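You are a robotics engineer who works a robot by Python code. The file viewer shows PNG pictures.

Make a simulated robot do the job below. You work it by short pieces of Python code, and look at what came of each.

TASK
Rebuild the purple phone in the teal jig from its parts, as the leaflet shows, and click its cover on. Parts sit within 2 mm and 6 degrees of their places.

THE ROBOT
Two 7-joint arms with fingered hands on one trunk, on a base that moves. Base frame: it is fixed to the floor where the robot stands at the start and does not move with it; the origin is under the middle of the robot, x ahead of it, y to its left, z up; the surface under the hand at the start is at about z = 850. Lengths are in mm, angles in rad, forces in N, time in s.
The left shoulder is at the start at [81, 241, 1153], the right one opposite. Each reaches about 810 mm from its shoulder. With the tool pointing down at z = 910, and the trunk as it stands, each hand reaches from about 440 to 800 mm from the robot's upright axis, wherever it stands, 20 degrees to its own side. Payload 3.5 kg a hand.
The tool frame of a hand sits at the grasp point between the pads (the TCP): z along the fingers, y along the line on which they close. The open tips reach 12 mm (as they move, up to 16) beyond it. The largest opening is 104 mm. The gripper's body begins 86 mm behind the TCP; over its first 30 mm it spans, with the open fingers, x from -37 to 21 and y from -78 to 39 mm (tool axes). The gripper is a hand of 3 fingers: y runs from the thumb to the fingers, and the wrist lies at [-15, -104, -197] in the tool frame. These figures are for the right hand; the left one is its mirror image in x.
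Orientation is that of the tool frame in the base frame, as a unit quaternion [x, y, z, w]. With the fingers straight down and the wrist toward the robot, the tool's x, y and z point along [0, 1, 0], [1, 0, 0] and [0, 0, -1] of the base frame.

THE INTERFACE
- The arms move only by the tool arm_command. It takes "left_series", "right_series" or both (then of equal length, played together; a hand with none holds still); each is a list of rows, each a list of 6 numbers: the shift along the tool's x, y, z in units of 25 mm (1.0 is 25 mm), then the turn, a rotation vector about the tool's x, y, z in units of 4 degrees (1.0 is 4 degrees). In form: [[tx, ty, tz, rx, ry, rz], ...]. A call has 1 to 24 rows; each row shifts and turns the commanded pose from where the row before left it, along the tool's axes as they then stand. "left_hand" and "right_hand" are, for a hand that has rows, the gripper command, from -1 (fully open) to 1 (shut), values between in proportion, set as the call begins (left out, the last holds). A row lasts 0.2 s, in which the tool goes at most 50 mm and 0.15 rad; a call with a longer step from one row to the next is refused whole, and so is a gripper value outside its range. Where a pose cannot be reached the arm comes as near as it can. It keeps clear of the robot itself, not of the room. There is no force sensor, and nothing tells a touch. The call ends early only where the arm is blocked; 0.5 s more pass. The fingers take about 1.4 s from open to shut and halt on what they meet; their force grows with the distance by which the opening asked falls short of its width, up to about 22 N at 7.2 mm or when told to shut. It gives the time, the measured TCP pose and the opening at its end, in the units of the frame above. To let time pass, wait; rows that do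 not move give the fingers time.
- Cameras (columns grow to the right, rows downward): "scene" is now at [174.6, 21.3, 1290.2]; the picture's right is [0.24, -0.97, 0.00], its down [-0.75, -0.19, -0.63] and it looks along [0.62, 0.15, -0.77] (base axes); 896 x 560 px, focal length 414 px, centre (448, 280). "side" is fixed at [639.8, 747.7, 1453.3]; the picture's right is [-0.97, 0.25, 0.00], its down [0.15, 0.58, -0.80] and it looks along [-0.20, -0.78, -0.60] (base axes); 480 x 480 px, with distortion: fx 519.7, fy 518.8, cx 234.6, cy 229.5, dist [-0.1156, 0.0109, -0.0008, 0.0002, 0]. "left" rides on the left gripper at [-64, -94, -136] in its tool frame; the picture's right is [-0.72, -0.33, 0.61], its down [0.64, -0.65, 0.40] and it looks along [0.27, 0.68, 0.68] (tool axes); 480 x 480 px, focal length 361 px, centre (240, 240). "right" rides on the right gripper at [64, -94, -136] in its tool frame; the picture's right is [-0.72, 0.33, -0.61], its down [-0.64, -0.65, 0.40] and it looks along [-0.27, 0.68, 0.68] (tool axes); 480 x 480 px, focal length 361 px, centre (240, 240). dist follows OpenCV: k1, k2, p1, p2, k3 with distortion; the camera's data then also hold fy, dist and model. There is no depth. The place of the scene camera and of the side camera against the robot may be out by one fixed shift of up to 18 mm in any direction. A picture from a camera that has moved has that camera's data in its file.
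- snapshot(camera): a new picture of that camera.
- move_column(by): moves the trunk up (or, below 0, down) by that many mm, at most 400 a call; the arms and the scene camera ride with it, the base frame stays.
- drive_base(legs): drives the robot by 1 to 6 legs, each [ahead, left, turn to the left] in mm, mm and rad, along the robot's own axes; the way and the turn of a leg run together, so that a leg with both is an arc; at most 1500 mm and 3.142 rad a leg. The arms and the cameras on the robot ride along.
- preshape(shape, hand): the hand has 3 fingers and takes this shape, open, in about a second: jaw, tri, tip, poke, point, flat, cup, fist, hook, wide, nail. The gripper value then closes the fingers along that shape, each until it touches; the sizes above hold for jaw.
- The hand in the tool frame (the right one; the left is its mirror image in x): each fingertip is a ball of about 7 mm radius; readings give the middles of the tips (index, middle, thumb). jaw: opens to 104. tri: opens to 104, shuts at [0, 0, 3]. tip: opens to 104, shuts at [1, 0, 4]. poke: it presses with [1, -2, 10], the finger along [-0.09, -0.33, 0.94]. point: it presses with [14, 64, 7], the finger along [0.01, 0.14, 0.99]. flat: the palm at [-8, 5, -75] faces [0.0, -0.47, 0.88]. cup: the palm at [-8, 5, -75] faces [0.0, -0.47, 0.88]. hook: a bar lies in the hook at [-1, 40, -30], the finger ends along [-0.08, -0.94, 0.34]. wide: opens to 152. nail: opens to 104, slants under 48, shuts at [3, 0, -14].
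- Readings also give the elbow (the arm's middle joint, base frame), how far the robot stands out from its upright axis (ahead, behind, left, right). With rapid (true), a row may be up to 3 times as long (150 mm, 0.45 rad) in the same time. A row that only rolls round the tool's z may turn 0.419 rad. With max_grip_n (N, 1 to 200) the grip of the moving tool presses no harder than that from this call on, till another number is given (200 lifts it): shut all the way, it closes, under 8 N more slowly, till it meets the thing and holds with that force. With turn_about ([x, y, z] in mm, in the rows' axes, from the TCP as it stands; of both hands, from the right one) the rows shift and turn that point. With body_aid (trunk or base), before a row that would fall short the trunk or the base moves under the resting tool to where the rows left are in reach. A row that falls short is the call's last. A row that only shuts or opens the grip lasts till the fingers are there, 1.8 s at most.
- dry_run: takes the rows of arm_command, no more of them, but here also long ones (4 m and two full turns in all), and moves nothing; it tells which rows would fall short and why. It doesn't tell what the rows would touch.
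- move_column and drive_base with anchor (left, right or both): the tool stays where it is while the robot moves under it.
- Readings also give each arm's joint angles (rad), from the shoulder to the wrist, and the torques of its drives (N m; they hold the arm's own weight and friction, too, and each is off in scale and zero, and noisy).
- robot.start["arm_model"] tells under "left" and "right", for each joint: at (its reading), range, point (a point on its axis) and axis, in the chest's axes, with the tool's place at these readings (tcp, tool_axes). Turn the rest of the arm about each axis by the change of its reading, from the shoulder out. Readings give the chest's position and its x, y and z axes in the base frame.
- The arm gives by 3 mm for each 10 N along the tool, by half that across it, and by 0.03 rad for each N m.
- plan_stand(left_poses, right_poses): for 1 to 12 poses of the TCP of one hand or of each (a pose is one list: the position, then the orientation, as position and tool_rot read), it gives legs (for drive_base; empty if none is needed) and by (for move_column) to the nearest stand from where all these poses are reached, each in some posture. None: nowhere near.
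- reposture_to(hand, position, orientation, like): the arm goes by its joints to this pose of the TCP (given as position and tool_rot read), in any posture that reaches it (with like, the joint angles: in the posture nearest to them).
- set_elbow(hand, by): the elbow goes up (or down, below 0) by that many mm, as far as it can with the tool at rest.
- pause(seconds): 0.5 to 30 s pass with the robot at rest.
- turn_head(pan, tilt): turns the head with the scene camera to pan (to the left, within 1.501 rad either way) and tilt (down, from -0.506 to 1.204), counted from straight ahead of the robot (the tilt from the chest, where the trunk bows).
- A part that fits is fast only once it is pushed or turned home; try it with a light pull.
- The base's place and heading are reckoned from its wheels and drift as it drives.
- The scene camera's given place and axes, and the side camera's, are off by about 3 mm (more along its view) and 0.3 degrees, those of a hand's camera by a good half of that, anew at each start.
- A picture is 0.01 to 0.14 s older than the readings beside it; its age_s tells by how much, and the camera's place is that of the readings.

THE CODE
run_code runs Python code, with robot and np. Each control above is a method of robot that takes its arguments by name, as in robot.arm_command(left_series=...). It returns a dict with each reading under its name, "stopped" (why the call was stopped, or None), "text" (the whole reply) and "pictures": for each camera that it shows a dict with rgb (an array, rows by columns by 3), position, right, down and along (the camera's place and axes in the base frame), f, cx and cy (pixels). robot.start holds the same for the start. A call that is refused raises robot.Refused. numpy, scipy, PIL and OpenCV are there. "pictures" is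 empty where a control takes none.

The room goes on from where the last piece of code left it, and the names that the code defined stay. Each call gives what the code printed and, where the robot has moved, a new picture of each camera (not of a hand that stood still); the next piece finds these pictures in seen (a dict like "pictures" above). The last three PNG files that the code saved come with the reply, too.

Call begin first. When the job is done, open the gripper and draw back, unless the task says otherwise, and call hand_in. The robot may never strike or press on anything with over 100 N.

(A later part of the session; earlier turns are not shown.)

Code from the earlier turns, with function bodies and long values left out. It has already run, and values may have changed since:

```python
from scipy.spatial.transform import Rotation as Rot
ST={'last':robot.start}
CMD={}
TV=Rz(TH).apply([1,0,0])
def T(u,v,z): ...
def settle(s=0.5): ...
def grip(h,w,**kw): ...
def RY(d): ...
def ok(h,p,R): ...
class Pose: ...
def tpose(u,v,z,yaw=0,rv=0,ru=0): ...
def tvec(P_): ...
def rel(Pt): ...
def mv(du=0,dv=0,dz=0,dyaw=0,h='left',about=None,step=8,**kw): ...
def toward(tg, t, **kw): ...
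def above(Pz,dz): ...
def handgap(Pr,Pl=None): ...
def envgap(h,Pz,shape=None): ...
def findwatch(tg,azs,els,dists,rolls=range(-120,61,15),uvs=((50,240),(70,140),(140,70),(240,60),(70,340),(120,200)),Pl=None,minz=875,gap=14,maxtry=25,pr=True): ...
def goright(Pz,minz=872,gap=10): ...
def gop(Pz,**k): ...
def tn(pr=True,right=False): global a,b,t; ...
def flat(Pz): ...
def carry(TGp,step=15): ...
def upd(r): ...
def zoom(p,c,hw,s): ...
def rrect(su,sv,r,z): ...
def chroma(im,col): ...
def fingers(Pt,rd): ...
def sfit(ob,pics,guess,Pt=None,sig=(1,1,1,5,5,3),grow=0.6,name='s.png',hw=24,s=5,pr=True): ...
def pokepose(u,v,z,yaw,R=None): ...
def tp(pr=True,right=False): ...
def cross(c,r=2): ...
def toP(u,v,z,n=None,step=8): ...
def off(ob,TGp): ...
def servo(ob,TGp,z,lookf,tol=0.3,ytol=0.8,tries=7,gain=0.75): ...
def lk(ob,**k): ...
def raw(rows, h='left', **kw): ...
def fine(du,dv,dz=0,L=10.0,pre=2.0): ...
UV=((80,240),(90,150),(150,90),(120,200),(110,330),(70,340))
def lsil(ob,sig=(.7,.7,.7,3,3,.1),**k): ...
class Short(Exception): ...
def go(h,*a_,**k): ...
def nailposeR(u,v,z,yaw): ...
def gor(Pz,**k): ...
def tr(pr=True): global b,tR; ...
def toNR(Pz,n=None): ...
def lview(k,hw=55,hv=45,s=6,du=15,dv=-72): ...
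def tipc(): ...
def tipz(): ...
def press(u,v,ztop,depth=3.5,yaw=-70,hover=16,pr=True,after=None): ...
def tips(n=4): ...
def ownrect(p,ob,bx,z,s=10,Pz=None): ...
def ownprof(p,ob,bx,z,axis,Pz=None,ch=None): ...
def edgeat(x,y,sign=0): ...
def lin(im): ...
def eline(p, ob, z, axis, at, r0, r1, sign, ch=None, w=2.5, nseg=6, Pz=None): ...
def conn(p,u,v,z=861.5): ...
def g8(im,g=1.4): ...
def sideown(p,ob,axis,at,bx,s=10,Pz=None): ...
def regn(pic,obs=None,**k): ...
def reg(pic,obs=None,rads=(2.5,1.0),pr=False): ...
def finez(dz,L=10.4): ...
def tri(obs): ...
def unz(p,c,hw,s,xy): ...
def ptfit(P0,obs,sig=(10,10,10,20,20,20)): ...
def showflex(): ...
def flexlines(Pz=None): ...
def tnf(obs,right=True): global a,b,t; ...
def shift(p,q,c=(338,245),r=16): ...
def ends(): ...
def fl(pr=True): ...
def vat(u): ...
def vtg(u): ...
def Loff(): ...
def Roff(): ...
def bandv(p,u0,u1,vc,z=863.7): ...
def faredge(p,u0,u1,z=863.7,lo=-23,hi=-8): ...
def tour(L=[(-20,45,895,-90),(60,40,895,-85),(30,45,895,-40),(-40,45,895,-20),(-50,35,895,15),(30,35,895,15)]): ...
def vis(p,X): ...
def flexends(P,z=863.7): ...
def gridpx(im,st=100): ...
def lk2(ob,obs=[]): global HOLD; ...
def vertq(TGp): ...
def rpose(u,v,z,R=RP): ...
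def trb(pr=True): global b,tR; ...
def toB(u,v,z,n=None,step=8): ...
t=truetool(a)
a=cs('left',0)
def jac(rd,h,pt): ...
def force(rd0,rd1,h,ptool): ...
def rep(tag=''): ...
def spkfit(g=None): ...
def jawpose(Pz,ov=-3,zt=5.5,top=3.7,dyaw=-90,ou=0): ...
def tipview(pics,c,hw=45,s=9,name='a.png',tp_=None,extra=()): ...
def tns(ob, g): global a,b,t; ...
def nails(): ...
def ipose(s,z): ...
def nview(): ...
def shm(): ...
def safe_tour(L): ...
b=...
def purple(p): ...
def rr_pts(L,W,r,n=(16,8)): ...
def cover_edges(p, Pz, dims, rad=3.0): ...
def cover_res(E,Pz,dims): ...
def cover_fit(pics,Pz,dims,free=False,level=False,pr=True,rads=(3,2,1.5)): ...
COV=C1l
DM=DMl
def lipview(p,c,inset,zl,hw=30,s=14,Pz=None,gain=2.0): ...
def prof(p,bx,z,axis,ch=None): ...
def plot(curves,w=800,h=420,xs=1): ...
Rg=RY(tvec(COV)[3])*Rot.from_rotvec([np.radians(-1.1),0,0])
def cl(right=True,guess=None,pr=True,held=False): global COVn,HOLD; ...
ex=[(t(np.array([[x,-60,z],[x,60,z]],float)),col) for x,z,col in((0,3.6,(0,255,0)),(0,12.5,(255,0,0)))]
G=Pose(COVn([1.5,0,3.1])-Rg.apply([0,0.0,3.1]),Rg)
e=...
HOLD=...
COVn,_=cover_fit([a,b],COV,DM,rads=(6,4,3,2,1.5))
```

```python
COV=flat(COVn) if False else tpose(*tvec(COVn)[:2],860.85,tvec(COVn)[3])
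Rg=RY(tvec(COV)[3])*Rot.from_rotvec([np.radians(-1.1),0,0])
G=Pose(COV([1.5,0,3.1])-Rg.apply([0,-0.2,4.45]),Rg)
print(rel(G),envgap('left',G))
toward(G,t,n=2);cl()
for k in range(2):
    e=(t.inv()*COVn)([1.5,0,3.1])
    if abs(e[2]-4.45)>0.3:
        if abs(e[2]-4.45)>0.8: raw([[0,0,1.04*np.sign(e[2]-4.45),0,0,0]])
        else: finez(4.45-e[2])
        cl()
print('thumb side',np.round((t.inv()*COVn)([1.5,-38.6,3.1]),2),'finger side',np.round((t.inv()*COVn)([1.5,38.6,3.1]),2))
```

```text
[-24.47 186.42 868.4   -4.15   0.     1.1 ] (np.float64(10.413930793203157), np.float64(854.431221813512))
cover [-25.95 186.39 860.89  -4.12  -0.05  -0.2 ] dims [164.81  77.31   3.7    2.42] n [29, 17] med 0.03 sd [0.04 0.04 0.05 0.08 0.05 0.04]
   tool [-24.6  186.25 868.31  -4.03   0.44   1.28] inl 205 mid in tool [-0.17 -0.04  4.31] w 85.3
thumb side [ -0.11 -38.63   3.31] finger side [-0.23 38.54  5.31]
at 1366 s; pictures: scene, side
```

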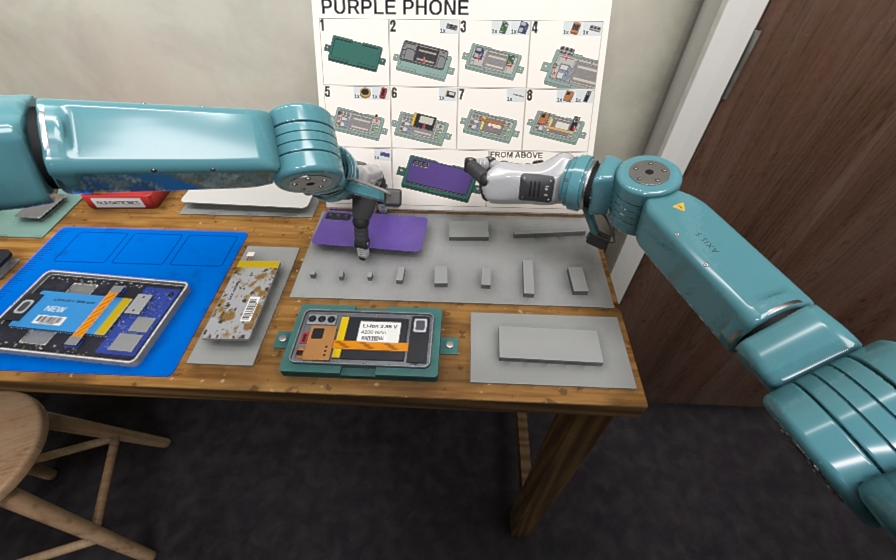

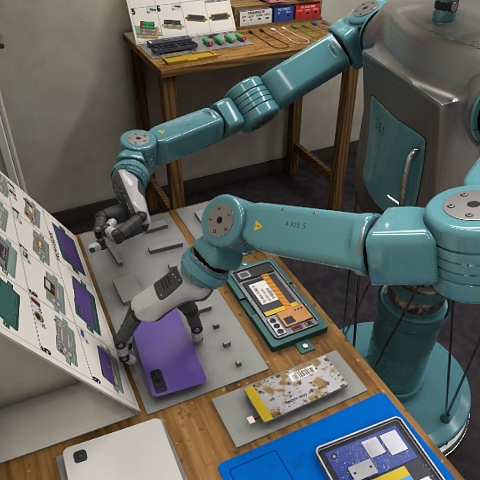

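```python
r=upd(robot.arm_command(left_series=[[0.]*6],left_hand=1.0,max_grip_n=5));settle(0.5)
print(ST['last']['left_grip_width'],ST['last']['left_fingertips'])
def sides(): print('   thumb side',np.round(HOLD([1.5,-38.6,3.1]),2),'finger side',np.round(HOLD([1.5,38.6,3.1]),2),ST['last']['left_fingertips'])
HOLD=t.inv()*COVn;cl(held=True);sides()
if ST['last']['left_grip_width']>72 and abs(tvec(COVn)[5])<2:
    mv(dz=3.1,n=2);cl(held=True);sides()
    settle(4);cl(held=True);sides()
    settle(4);cl(held=True);sides()
tipview((a,b),t.p,hw=90,s=5)
```

```text
72.7 [[-5.9, 42.8, 4.2], [11.4, 43.8, 3.7], [-0.3, -46.0, 3.1]]
cover [-26.12 185.53 861.93  -4.18  -0.45  -1.94] dims [164.81  77.31   3.7    2.42] n [28, 9] med 0.04 sd [0.04 0.05 0.06 0.09 0.06 0.05]
   tool [-24.73 186.31 868.33  -4.     0.44   1.31] inl 210 mid in tool [-0.17 -0.85  3.27] w 72.6
   thumb side [ -0.03 -39.39   1.09] finger side [-0.31 37.69  5.46] [[-5.9, 42.8, 4.2], [11.4, 43.8, 3.7], [-0.3, -46.0, 3.1]]
cover [-26.23 185.47 864.11  -4.17   0.95  -2.26] dims [164.81  77.31   3.7    2.42] n [28, 9] med 0.04 sd [0.04 0.06 0.06 0.1  0.07 0.05]
   tool [-24.78 186.28 870.69  -4.02   0.41   1.22] inl 209 mid in tool [-0.19 -0.87  3.48] w 72.6
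   thumb side [ -0.1  -39.4    1.14] finger side [-0.28 37.66  5.82] [[-5.9, 42.8, 4.2], [11.4, 43.8, 3.7], [-0.3, -46.0, 3.1]]
cover [-26.21 185.45 864.    -4.14   0.82  -2.31] dims [164.81  77.31   3.7    2.42] n [28, 9] med 0.03 sd [0.04 0.06 0.06 0.09 0.07 0.05]
   tool [-24.75 186.27 870.59  -4.02   0.41   1.21] inl 209 mid in tool [-0.18 -0.87  3.5 ] w 72.6
   thumb side [ -0.11 -39.4    1.13] finger side [-0.25 37.66  5.87] [[-5.9, 42.8, 4.2], [11.4, 43.8, 3.7], [-0.3, -46.0, 3.1]]
cover [-26.21 185.43 864.02  -4.14   0.76  -2.32] dims [164.81  77.31   3.7    2.42] n [28, 9] med 0.04 sd [0.04 0.06 0.06 0.09 0.07 0.05]
   tool [-24.76 186.28 870.58  -4.02   0.41   1.22] inl 208 mid in tool [-0.17 -0.9   3.46] w 72.6
   thumb side [ -0.1  -39.42   1.08] finger side [-0.25 37.63  5.85] [[-5.9, 42.8, 4.2], [11.4, 43.8, 3.7], [-0.3, -46.0, 3.1]]
at 1379 s; pictures: scene, left, side, a.png
```

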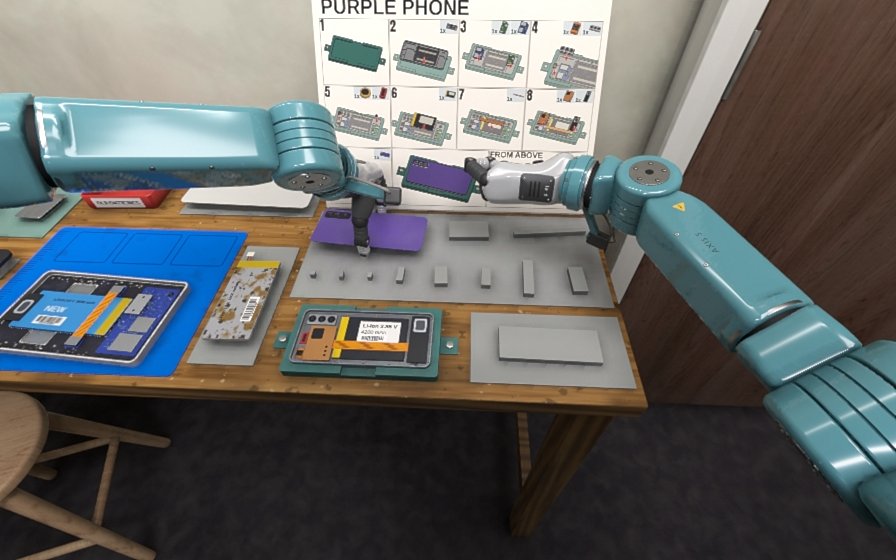

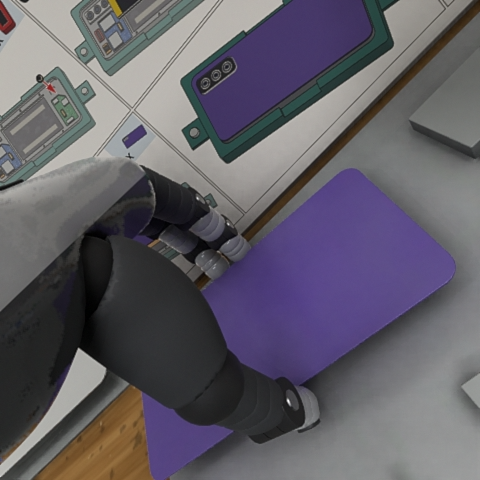

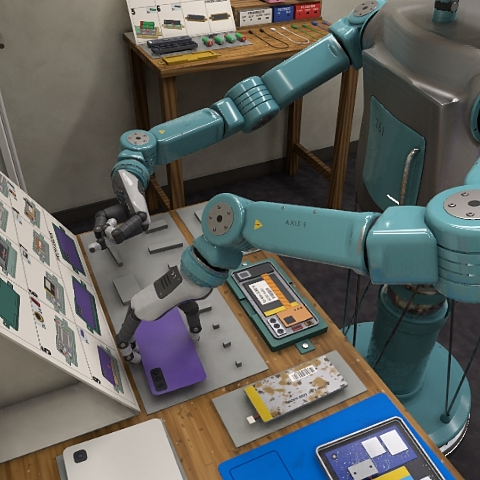

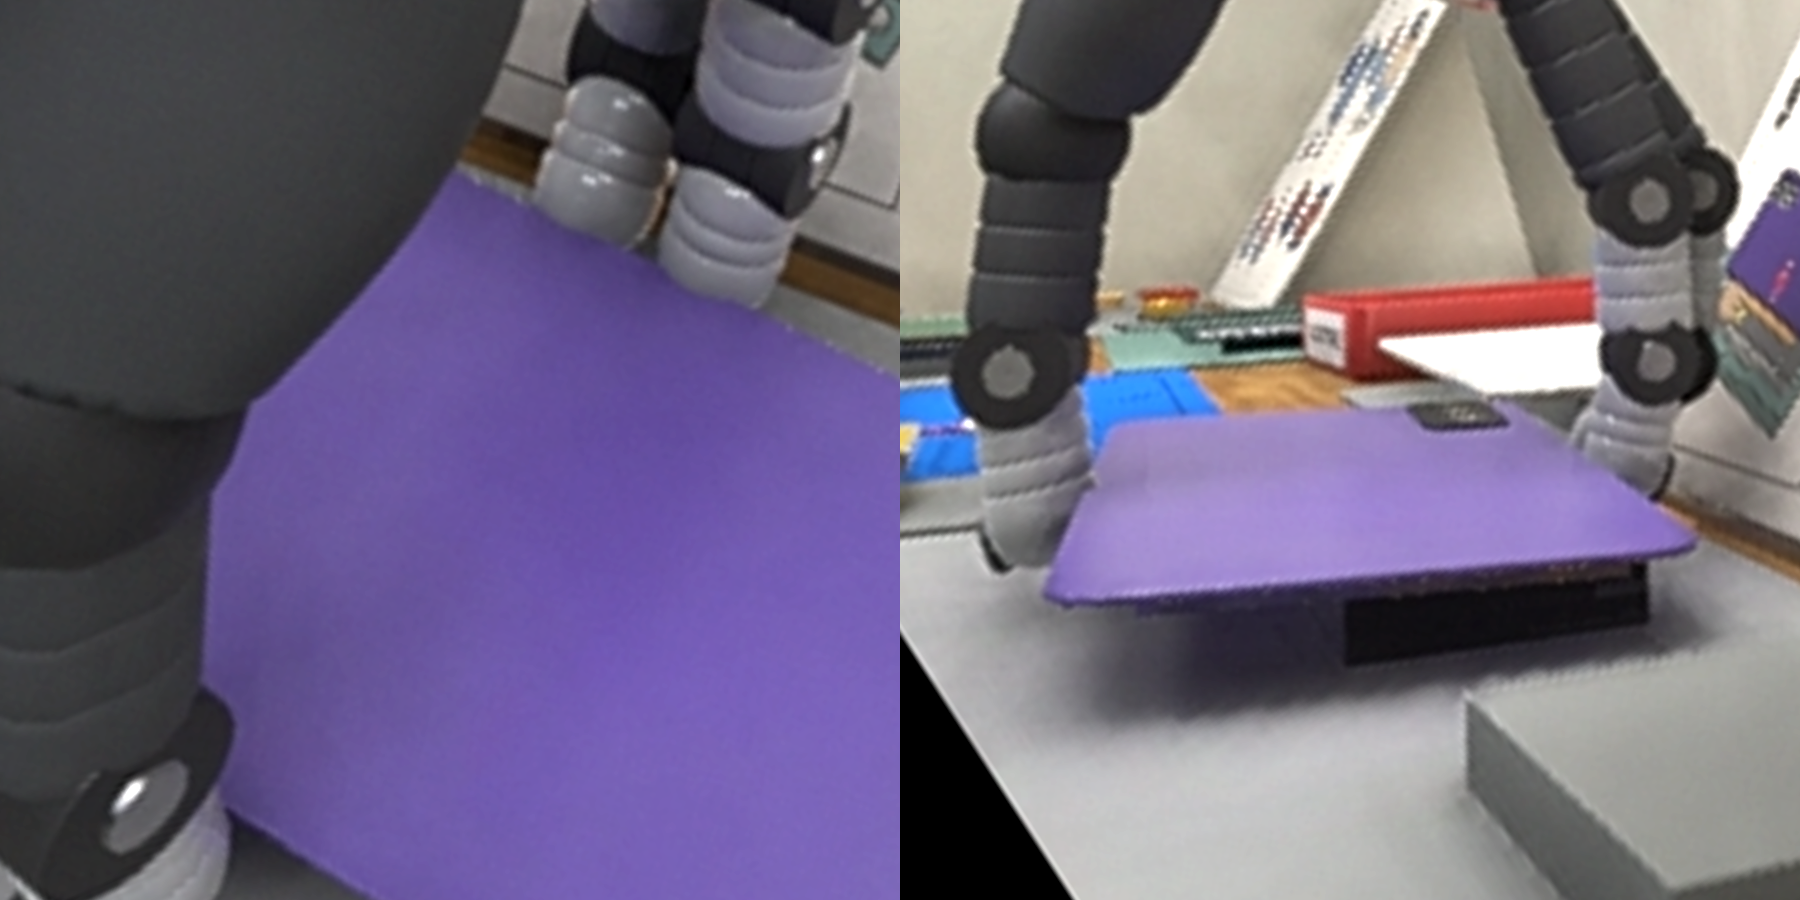

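```python
TGC=tpose(-1.7,-5.4,862.75,-0.05)
Qt=TGC*HOLD.inv();print(rel(Qt),ok('left',Qt.p,Qt.R),ok('left',Qt.p+[0,0,20],Qt.R))
mv(dz=8,dv=-3,step=5);mv(dz=10,dv=-20,step=10)
cl(held=True);sides()
W=findwatch(T(50,-5,866),[80,70,90,60],[15,20,25],[190,210,230,260],uvs=UV,Pl=[Qt,above(Qt,20),t],minz=895,gap=25)
print(goright(W))
carry(Pose(TGC.p+70*TV+[0,0,19],TGC.R),step=12)
cl(held=True);sides()
carry(above(TGC,17),step=12)
cl(held=True);sides();print(np.round(tvec(COVn)-tvec(TGC),2))
```

```text
[ -0.4   -4.72 869.36   0.06  -0.36   3.54] ok ok
Traceback (most recent call last):
  File "code257", line 8, in cl
    COVn,_=cover_fit([a,b] if right else [a],guess or (t*HOLD if held else COV),DM,pr=pr)
           ~~~~~~~~~^^^^^^^^^^^^^^^^^^^^^^^^^^^^^^^^^^^^^^^^^^^^^^^^^^^^^^^^^^^^^^^^^^^^^
  File "code252", line 45, in cover_fit
    r=least_squares(f,np.zeros(9 if free else 6),loss='soft_l1',f_scale=0.15);x=r.x
  File "code252", line 44, in f
    return np.r_[cover_res(E,Pz*D,dm),x[:3]*0.02,x[3:5]*(5 if level else 0.05),x[5]*0.02,x[6:]*0.05]
                 ~~~~~~~~~^^^^^^^^^^^
  File "code252", line 34, in cover_res
    L,W,zt,zb=dims;I=Pz.inv();o=I(np.array([e[0] for e in E]));d=I.R.apply(np.array([e[1] for e in E]));n=np.array([e[2] for e in E]);near=np.array([e[3] for e in E]);dist=np.array([e[4] for e in E])
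                                ~^^^^^^^^^^^^^^^^^^^^^^^^^^^^^
ValueError: Expected input of shape (3,) or (P, 3), got (0,).
at 1382 s; pictures: scene, left, side
```

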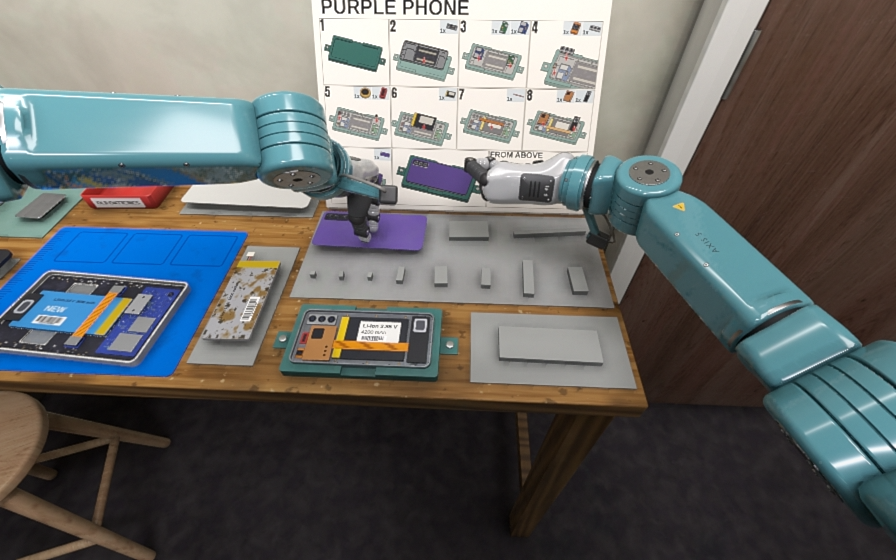

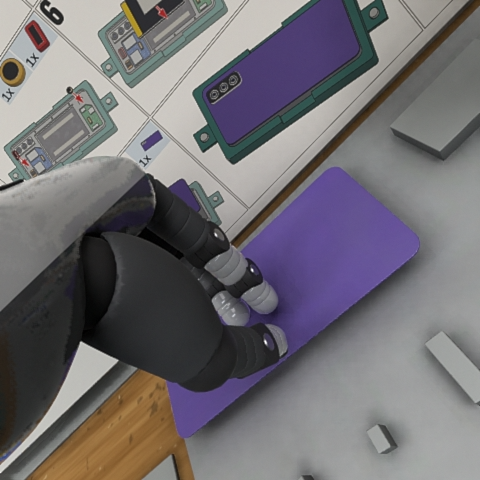

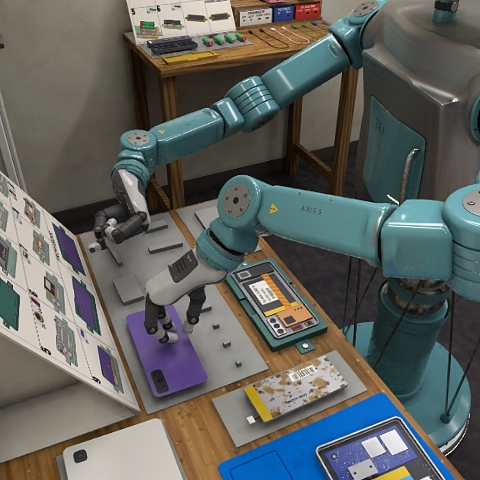

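```python
print(ST['last']['left_grip_width'])
grip('left',87,max_grip_n=20);settle(0.5)
tn(False,True)
COVn,_=cover_fit([a,b],COV,DM,rads=(6,4,3,2,1.5));print(rel(t))
COV=tpose(*tvec(COVn)[:2],860.85,tvec(COVn)[3])
Rg=RY(tvec(COV)[3])*Rot.from_rotvec([np.radians(-2.0),0,0])
G=Pose(COV([1.5,0,3.1])-Rg.apply([0,-0.5,2.8]),Rg)
print(rel(G),envgap('left',G))
tipview((a,b),COV.p,hw=90,s=5)
```

```text
11.4
cover [-26.04 187.24 860.74  -1.92   0.03   0.04] dims [164.81  77.31   3.7    2.42] n [27, 14] med 0.04 sd [0.04 0.04 0.07 0.1  0.09 0.05]
[-24.11 163.6  889.04  -4.02   0.43   1.24]
[-24.53 187.59 866.77  -1.92   0.     2.  ] (np.float64(7.07310019980298), np.float64(851.9301130815608))
at 1384 s; pictures: scene, left, side, a.png
```

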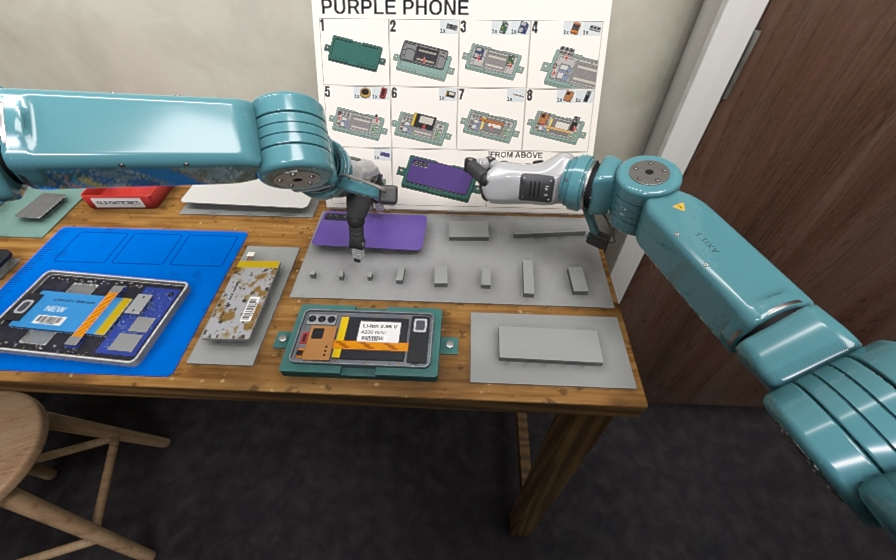

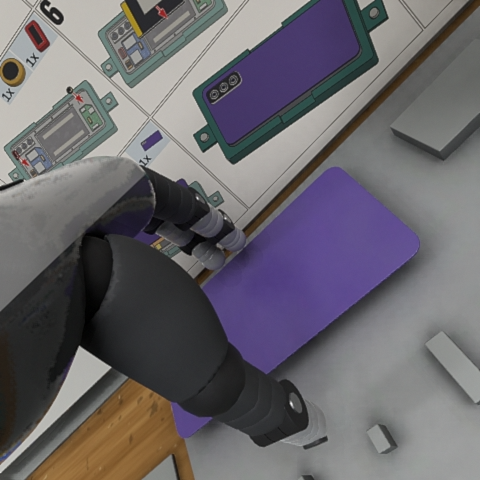

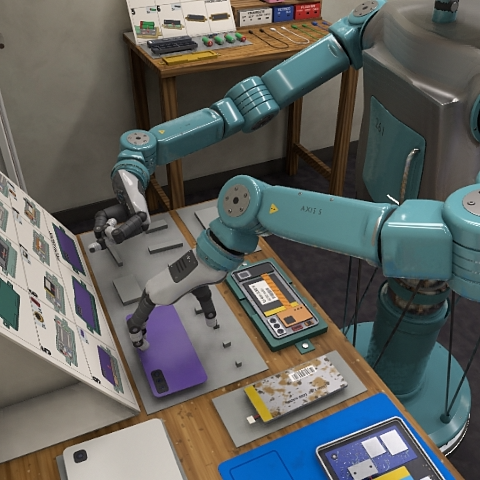

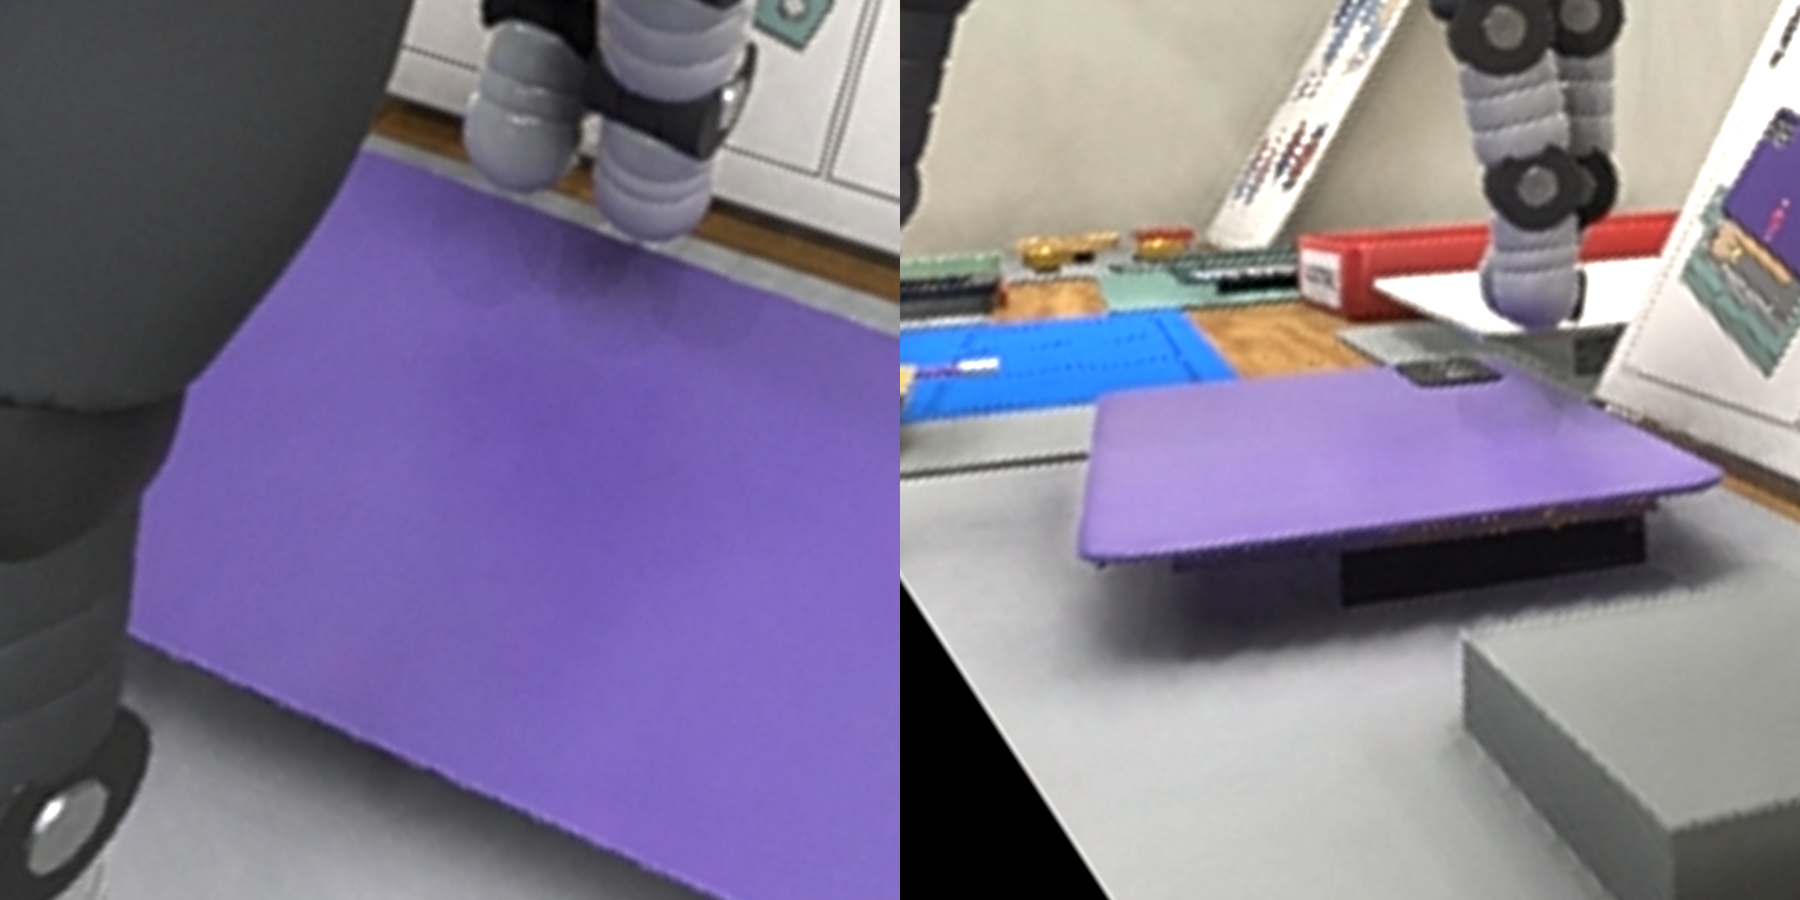

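```python
grip('left',84)
toward(above(G,15),t,step=8);cl()
toward(G,t,n=4);cl()
def setz(want):
    for k in range(2):
        e=(t.inv()*COVn)([1.5,0,3.1])
        if abs(e[2]-want)>0.3:
            if abs(e[2]-want)>0.8: raw([[0,0,1.04*np.sign(e[2]-want),0,0,0]])
            else: finez(want-e[2])
            cl()
setz(2.8)
HOLD=t.inv()*COVn;sides()
if abs(HOLD([1.5,0,3.1])[2]-2.8)<0.5 and abs(HOLD([1.5,0,3.1])[1]+0.5)<1.0:
    grip('left',74,max_grip_n=6);settle(0.5)
    cl(held=True);sides()
tipview((a,b),t.p,hw=90,s=5)
```

```text
cover [-26.08 187.06 861.08  -1.92  -0.12  -0.11] dims [164.81  77.31   3.7    2.42] n [28, 19] med 0.03 sd [0.04 0.04 0.06 0.1  0.08 0.04]
   tool [-24.73 187.11 881.68  -2.28   0.08   1.71] inl 230 mid in tool [-0.17 -0.61 17.49] w 83.1
cover [-26.11 187.06 860.9   -1.89  -0.06  -0.2 ] dims [164.81  77.31   3.7    2.42] n [29, 15] med 0.02 sd [0.04 0.04 0.06 0.1  0.07 0.04]
   tool [-24.12 187.3  867.27  -1.79  -0.38   2.29] inl 232 mid in tool [ 0.51 -0.43  3.25] w 83.1
cover [-26.08 187.07 860.88  -1.87   0.02  -0.19] dims [164.81  77.31   3.7    2.42] n [29, 15] med 0.03 sd [0.04 0.05 0.06 0.1  0.07 0.05]
   tool [-24.55 187.18 866.25  -1.73  -0.29   2.12] inl 225 mid in tool [ 0.04 -0.23  2.27] w 83.1
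cover [-26.09 187.06 860.99  -1.9   -0.1   -0.3 ] dims [164.81  77.31   3.7    2.42] n [28, 10] med 0.02 sd [0.04 0.05 0.07 0.11 0.08 0.05]
   tool [-24.04 187.83 866.69  -1.71  -0.3    2.13] inl 220 mid in tool [ 0.54 -0.92  2.57] w 83.1
   thumb side [  0.67 -39.49   0.93] finger side [ 0.42 37.64  4.2 ] [[-6.1, 48.7, 3.8], [10.9, 48.9, 4.2], [-0.1, -49.5, 2.7]]
cover [-26.1  188.49 862.63  -2.22  -1.56  -1.41] dims [164.81  77.31   3.7    2.42] n [28, 6] med 0.05 sd [0.04 0.07 0.07 0.11 0.07 0.05]
   tool [-24.15 187.88 866.67  -1.71  -0.29   2.13] inl 223 mid in tool [0.56 0.58 0.93] w 73.0
   thumb side [  0.92 -37.94  -1.46] finger side [ 0.19 39.11  3.32] [[-5.9, 44.1, 4.1], [10.8, 44.1, 4.4], [0.4, -43.9, 2.8]]
at 1394 s; pictures: scene, left, side, a.png
```

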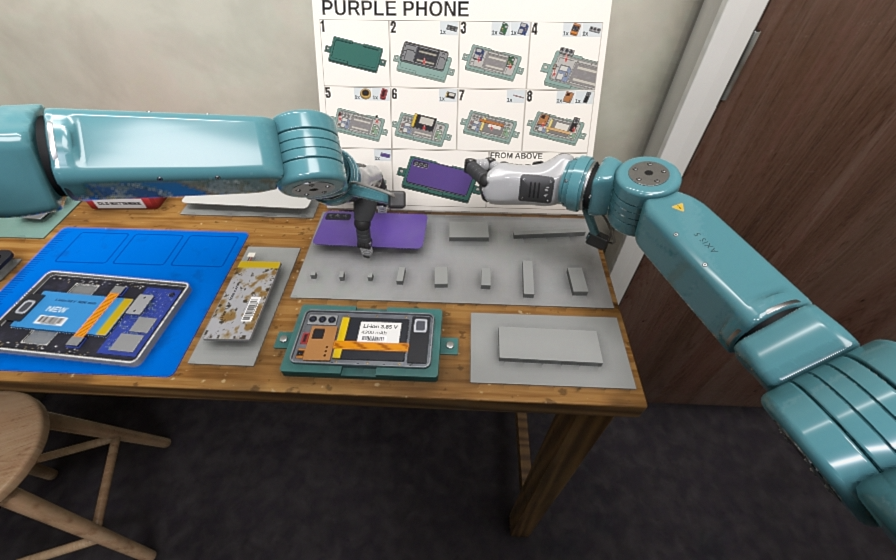

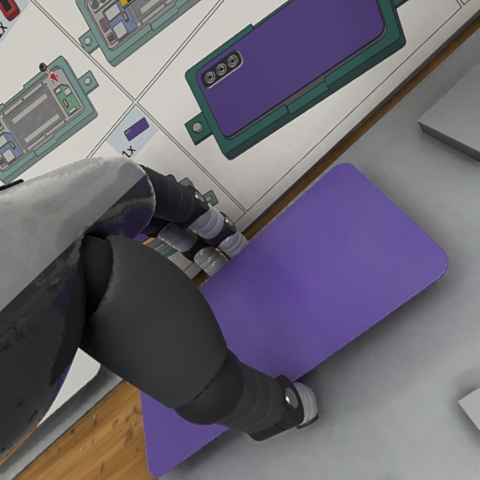

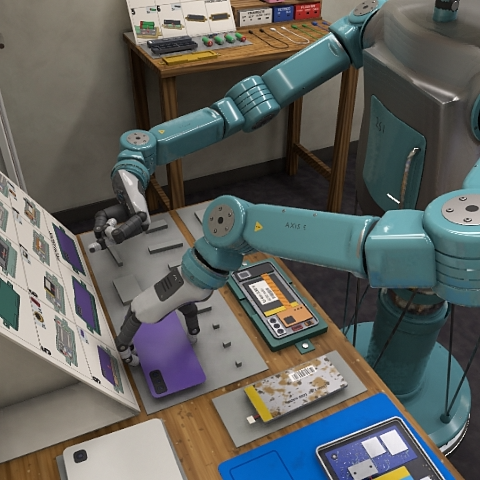

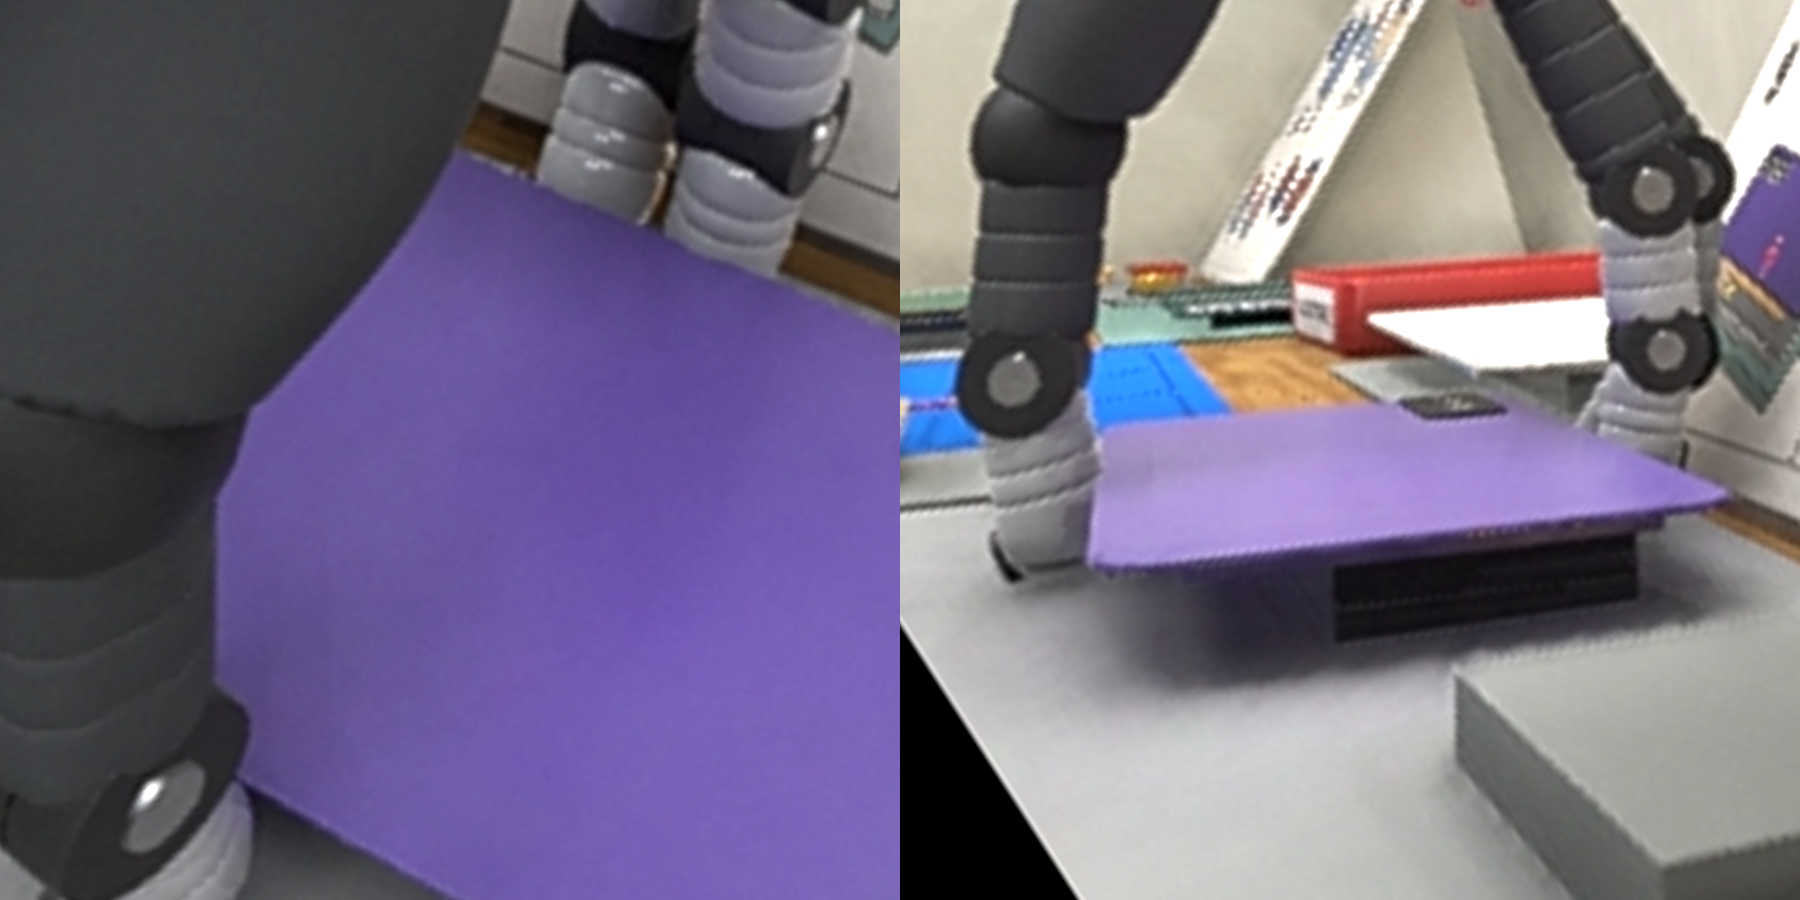

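```python
mv(dz=3.1,n=2);cl(held=True);sides()
for k in range(3):
    raw([[0,0,-4,0,0,0],[0,0,4,0,0,0],[0,-3,0,0,0,0],[0,3,0,0,0,0],[3,0,0,0,0,0],[-3,0,0,0,0,0]]);cl(held=True);sides()
tipview((a,b),t.p,hw=90,s=5)
```

```text
cover [-25.58 189.08 865.23  -1.68  -4.39  -3.04] dims [164.81  77.31   3.7    2.42] n [22, 0] med 0.03 sd [0.04 0.27 0.36 0.79 0.23 0.12]
   tool [-24.15 187.96 869.96  -1.7   -0.28   2.22] inl 226 mid in tool [0.2  1.19 1.57] w 73.4
   thumb side [  0.34 -37.25  -1.97] finger side [ 0.07 39.63  5.1 ] [[-5.9, 44.1, 4.1], [10.8, 44.1, 4.4], [-0.1, -43.3, 2.7]]
cover [-26.31 189.31 865.76  -1.85  -4.17  -0.92] dims [164.81  77.31   3.7    2.42] n [28, 0] med 0.05 sd [0.04 0.2  0.21 0.25 0.2  0.1 ]
   tool [-24.68 188.08 869.74  -1.69  -0.26   2.21] inl 229 mid in tool [0.39 1.19 0.83] w 73.3
   thumb side [  0.54 -37.35  -1.27] finger side [ 0.25 39.74  2.94] [[-6.3, 45.3, 3.9], [10.5, 44.1, 3.7], [-0.7, -45.1, 2.7]]
cover [-26.31 189.11 865.87  -1.84  -4.25  -0.88] dims [164.81  77.31   3.7    2.42] n [28, 0] med 0.04 sd [0.04 0.2  0.21 0.24 0.2  0.1 ]
   tool [-24.67 187.85 869.85  -1.69  -0.26   2.21] inl 233 mid in tool [0.41 1.23 0.83] w 73.3
   thumb side [  0.55 -37.32  -1.25] finger side [ 0.27 39.77  2.91] [[-6.3, 45.3, 3.9], [10.5, 44.1, 3.7], [-0.7, -45.1, 2.7]]
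cover [-26.06 189.12 866.01  -1.85  -4.35  -0.87] dims [164.81  77.31   3.7    2.42] n [28, 0] med 0.04 sd [0.04 0.2  0.21 0.25 0.2  0.1 ]
   tool [-24.43 187.85 869.95  -1.69  -0.26   2.21] inl 230 mid in tool [0.41 1.23 0.78] w 73.3
   thumb side [  0.55 -37.31  -1.29] finger side [ 0.26 39.78  2.85] [[-6.3, 45.3, 3.9], [10.5, 44.1, 3.7], [-0.7, -45.1, 2.7]]
at 1402 s; pictures: scene, left, side, a.png
```

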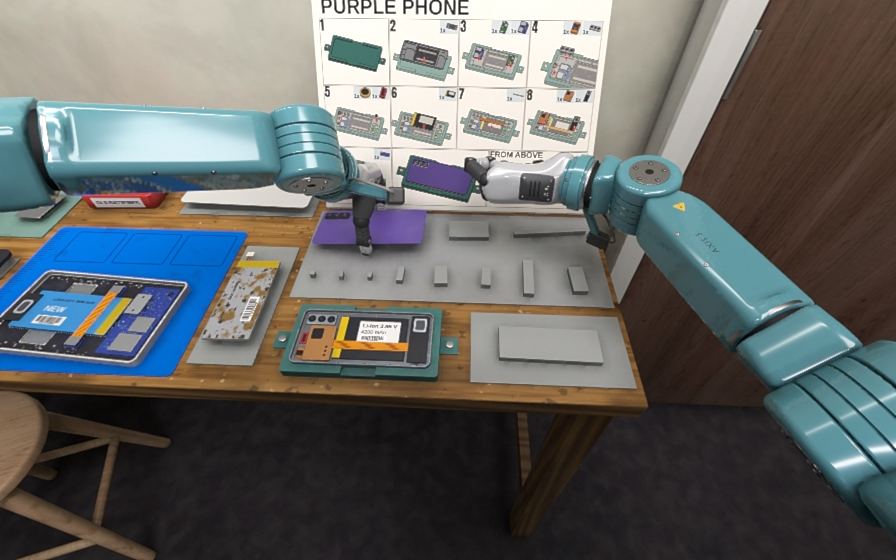

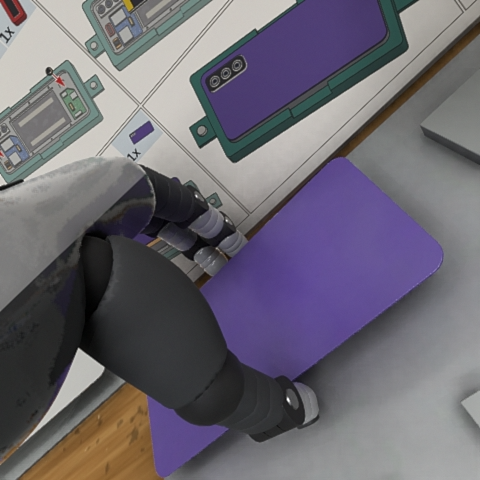

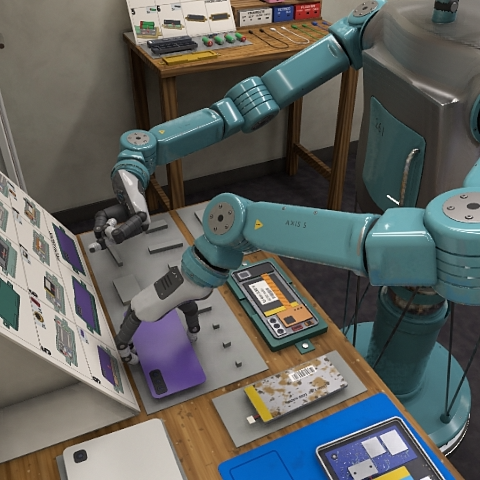

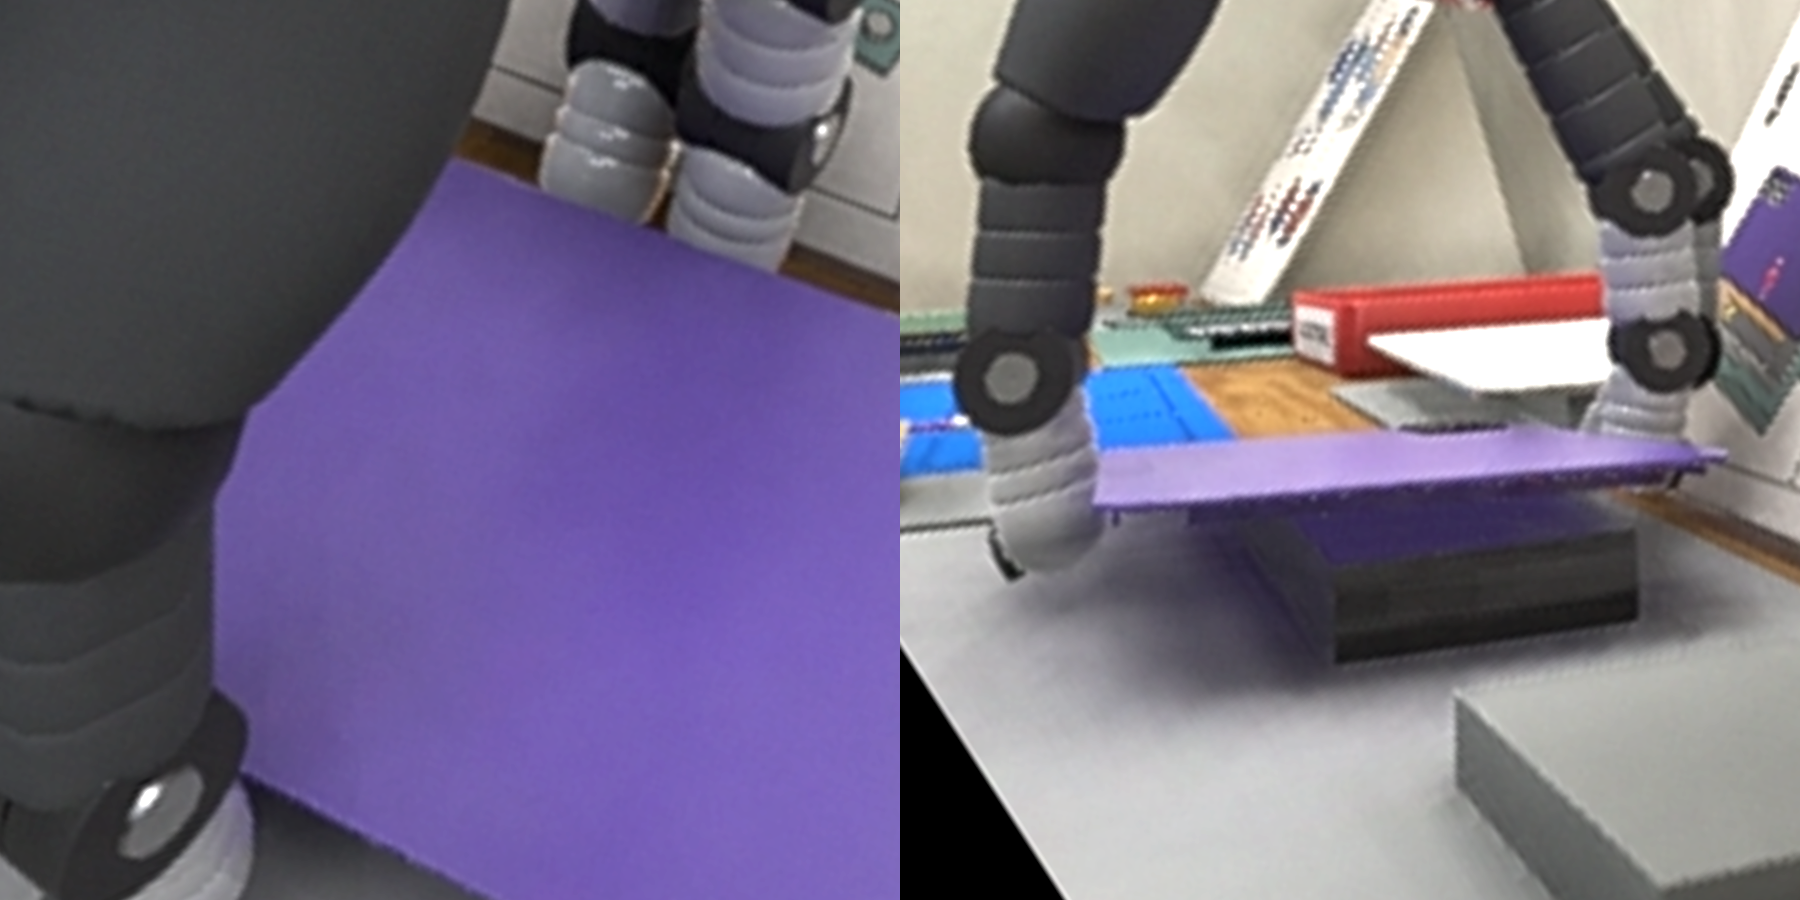

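```python
def lev(z=None,du=0,dv=0,k=1.0,n=3):
    v_=tvec(COVn);Pn=tpose(v_[0]+du,v_[1]+dv,v_[2] if z is None else z,v_[3])
    carry(Pn,step=6)
lev();cl(held=True);sides()
mv(dz=3.1,n=2);cl(held=True);sides()
for k in range(2):
    raw([[0,0,-4,0,0,0],[0,0,4,0,0,0],[0,-3,0,0,0,0],[0,3,0,0,0,0],[3,0,0,0,0,0],[-3,0,0,0,0,0]]);cl(held=True);sides()
tipview((a,b),t.p,hw=90,s=5)
```

```text
cover [-25.49 188.72 867.34  -1.71  -2.52  -1.04] dims [164.81  77.31   3.7    2.42] n [23, 2] med 0.02 sd [0.04 0.19 0.31 0.14 0.21 0.1 ]
   tool [-23.6  188.37 869.9   -1.69   3.86   2.78] inl 216 mid in tool [ 0.58  0.38 -0.55] w 73.3
   thumb side [  0.67 -38.13  -3.12] finger side [ 0.49 38.9   2.02] [[-6.3, 45.3, 3.9], [10.5, 44.1, 3.7], [-0.7, -45.1, 2.7]]
cover [-25.6  187.97 870.    -1.71  -2.51  -0.92] dims [164.81  77.31   3.7    2.42] n [23, 1] med 0.02 sd [0.04 0.17 0.24 0.19 0.22 0.1 ]
   tool [-23.71 187.51 872.62  -1.71   3.82   2.74] inl 223 mid in tool [ 0.58  0.48 -0.48] w 73.3
   thumb side [  0.65 -38.04  -2.94] finger side [ 0.51 39.    1.98] [[-6.3, 45.3, 3.9], [10.5, 44.1, 3.7], [-0.7, -45.1, 2.7]]
cover [-26.1  188.69 869.65  -1.71  -2.62  -0.82] dims [164.81  77.31   3.7    2.42] n [23, 1] med 0.04 sd [0.04 0.21 0.27 0.23 0.22 0.11]
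   tool [-24.25 187.99 872.68  -1.71   3.84   2.73] inl 222 mid in tool [ 0.52  0.7  -0.07] w 73.3
   thumb side [  0.59 -37.83  -2.46] finger side [ 0.46 39.22  2.32] [[-6.3, 45.3, 3.9], [10.5, 44.1, 3.7], [-0.7, -45.1, 2.7]]
cover [-25.55 188.24 870.06  -1.66  -2.58  -0.86] dims [164.81  77.31   3.7    2.42] n [23, 3] med 0.06 sd [0.04 0.13 0.18 0.19 0.21 0.1 ]
   tool [-23.69 187.46 873.19  -1.73   3.81   2.7 ] inl 220 mid in tool [0.53 0.77 0.03] w 73.3
   thumb side [  0.54 -37.75  -2.36] finger side [ 0.51 39.3   2.43] [[-6.3, 45.3, 3.9], [10.5, 44.1, 3.7], [-0.7, -45.1, 2.7]]
at 1409 s; pictures: scene, left, side, a.png
```

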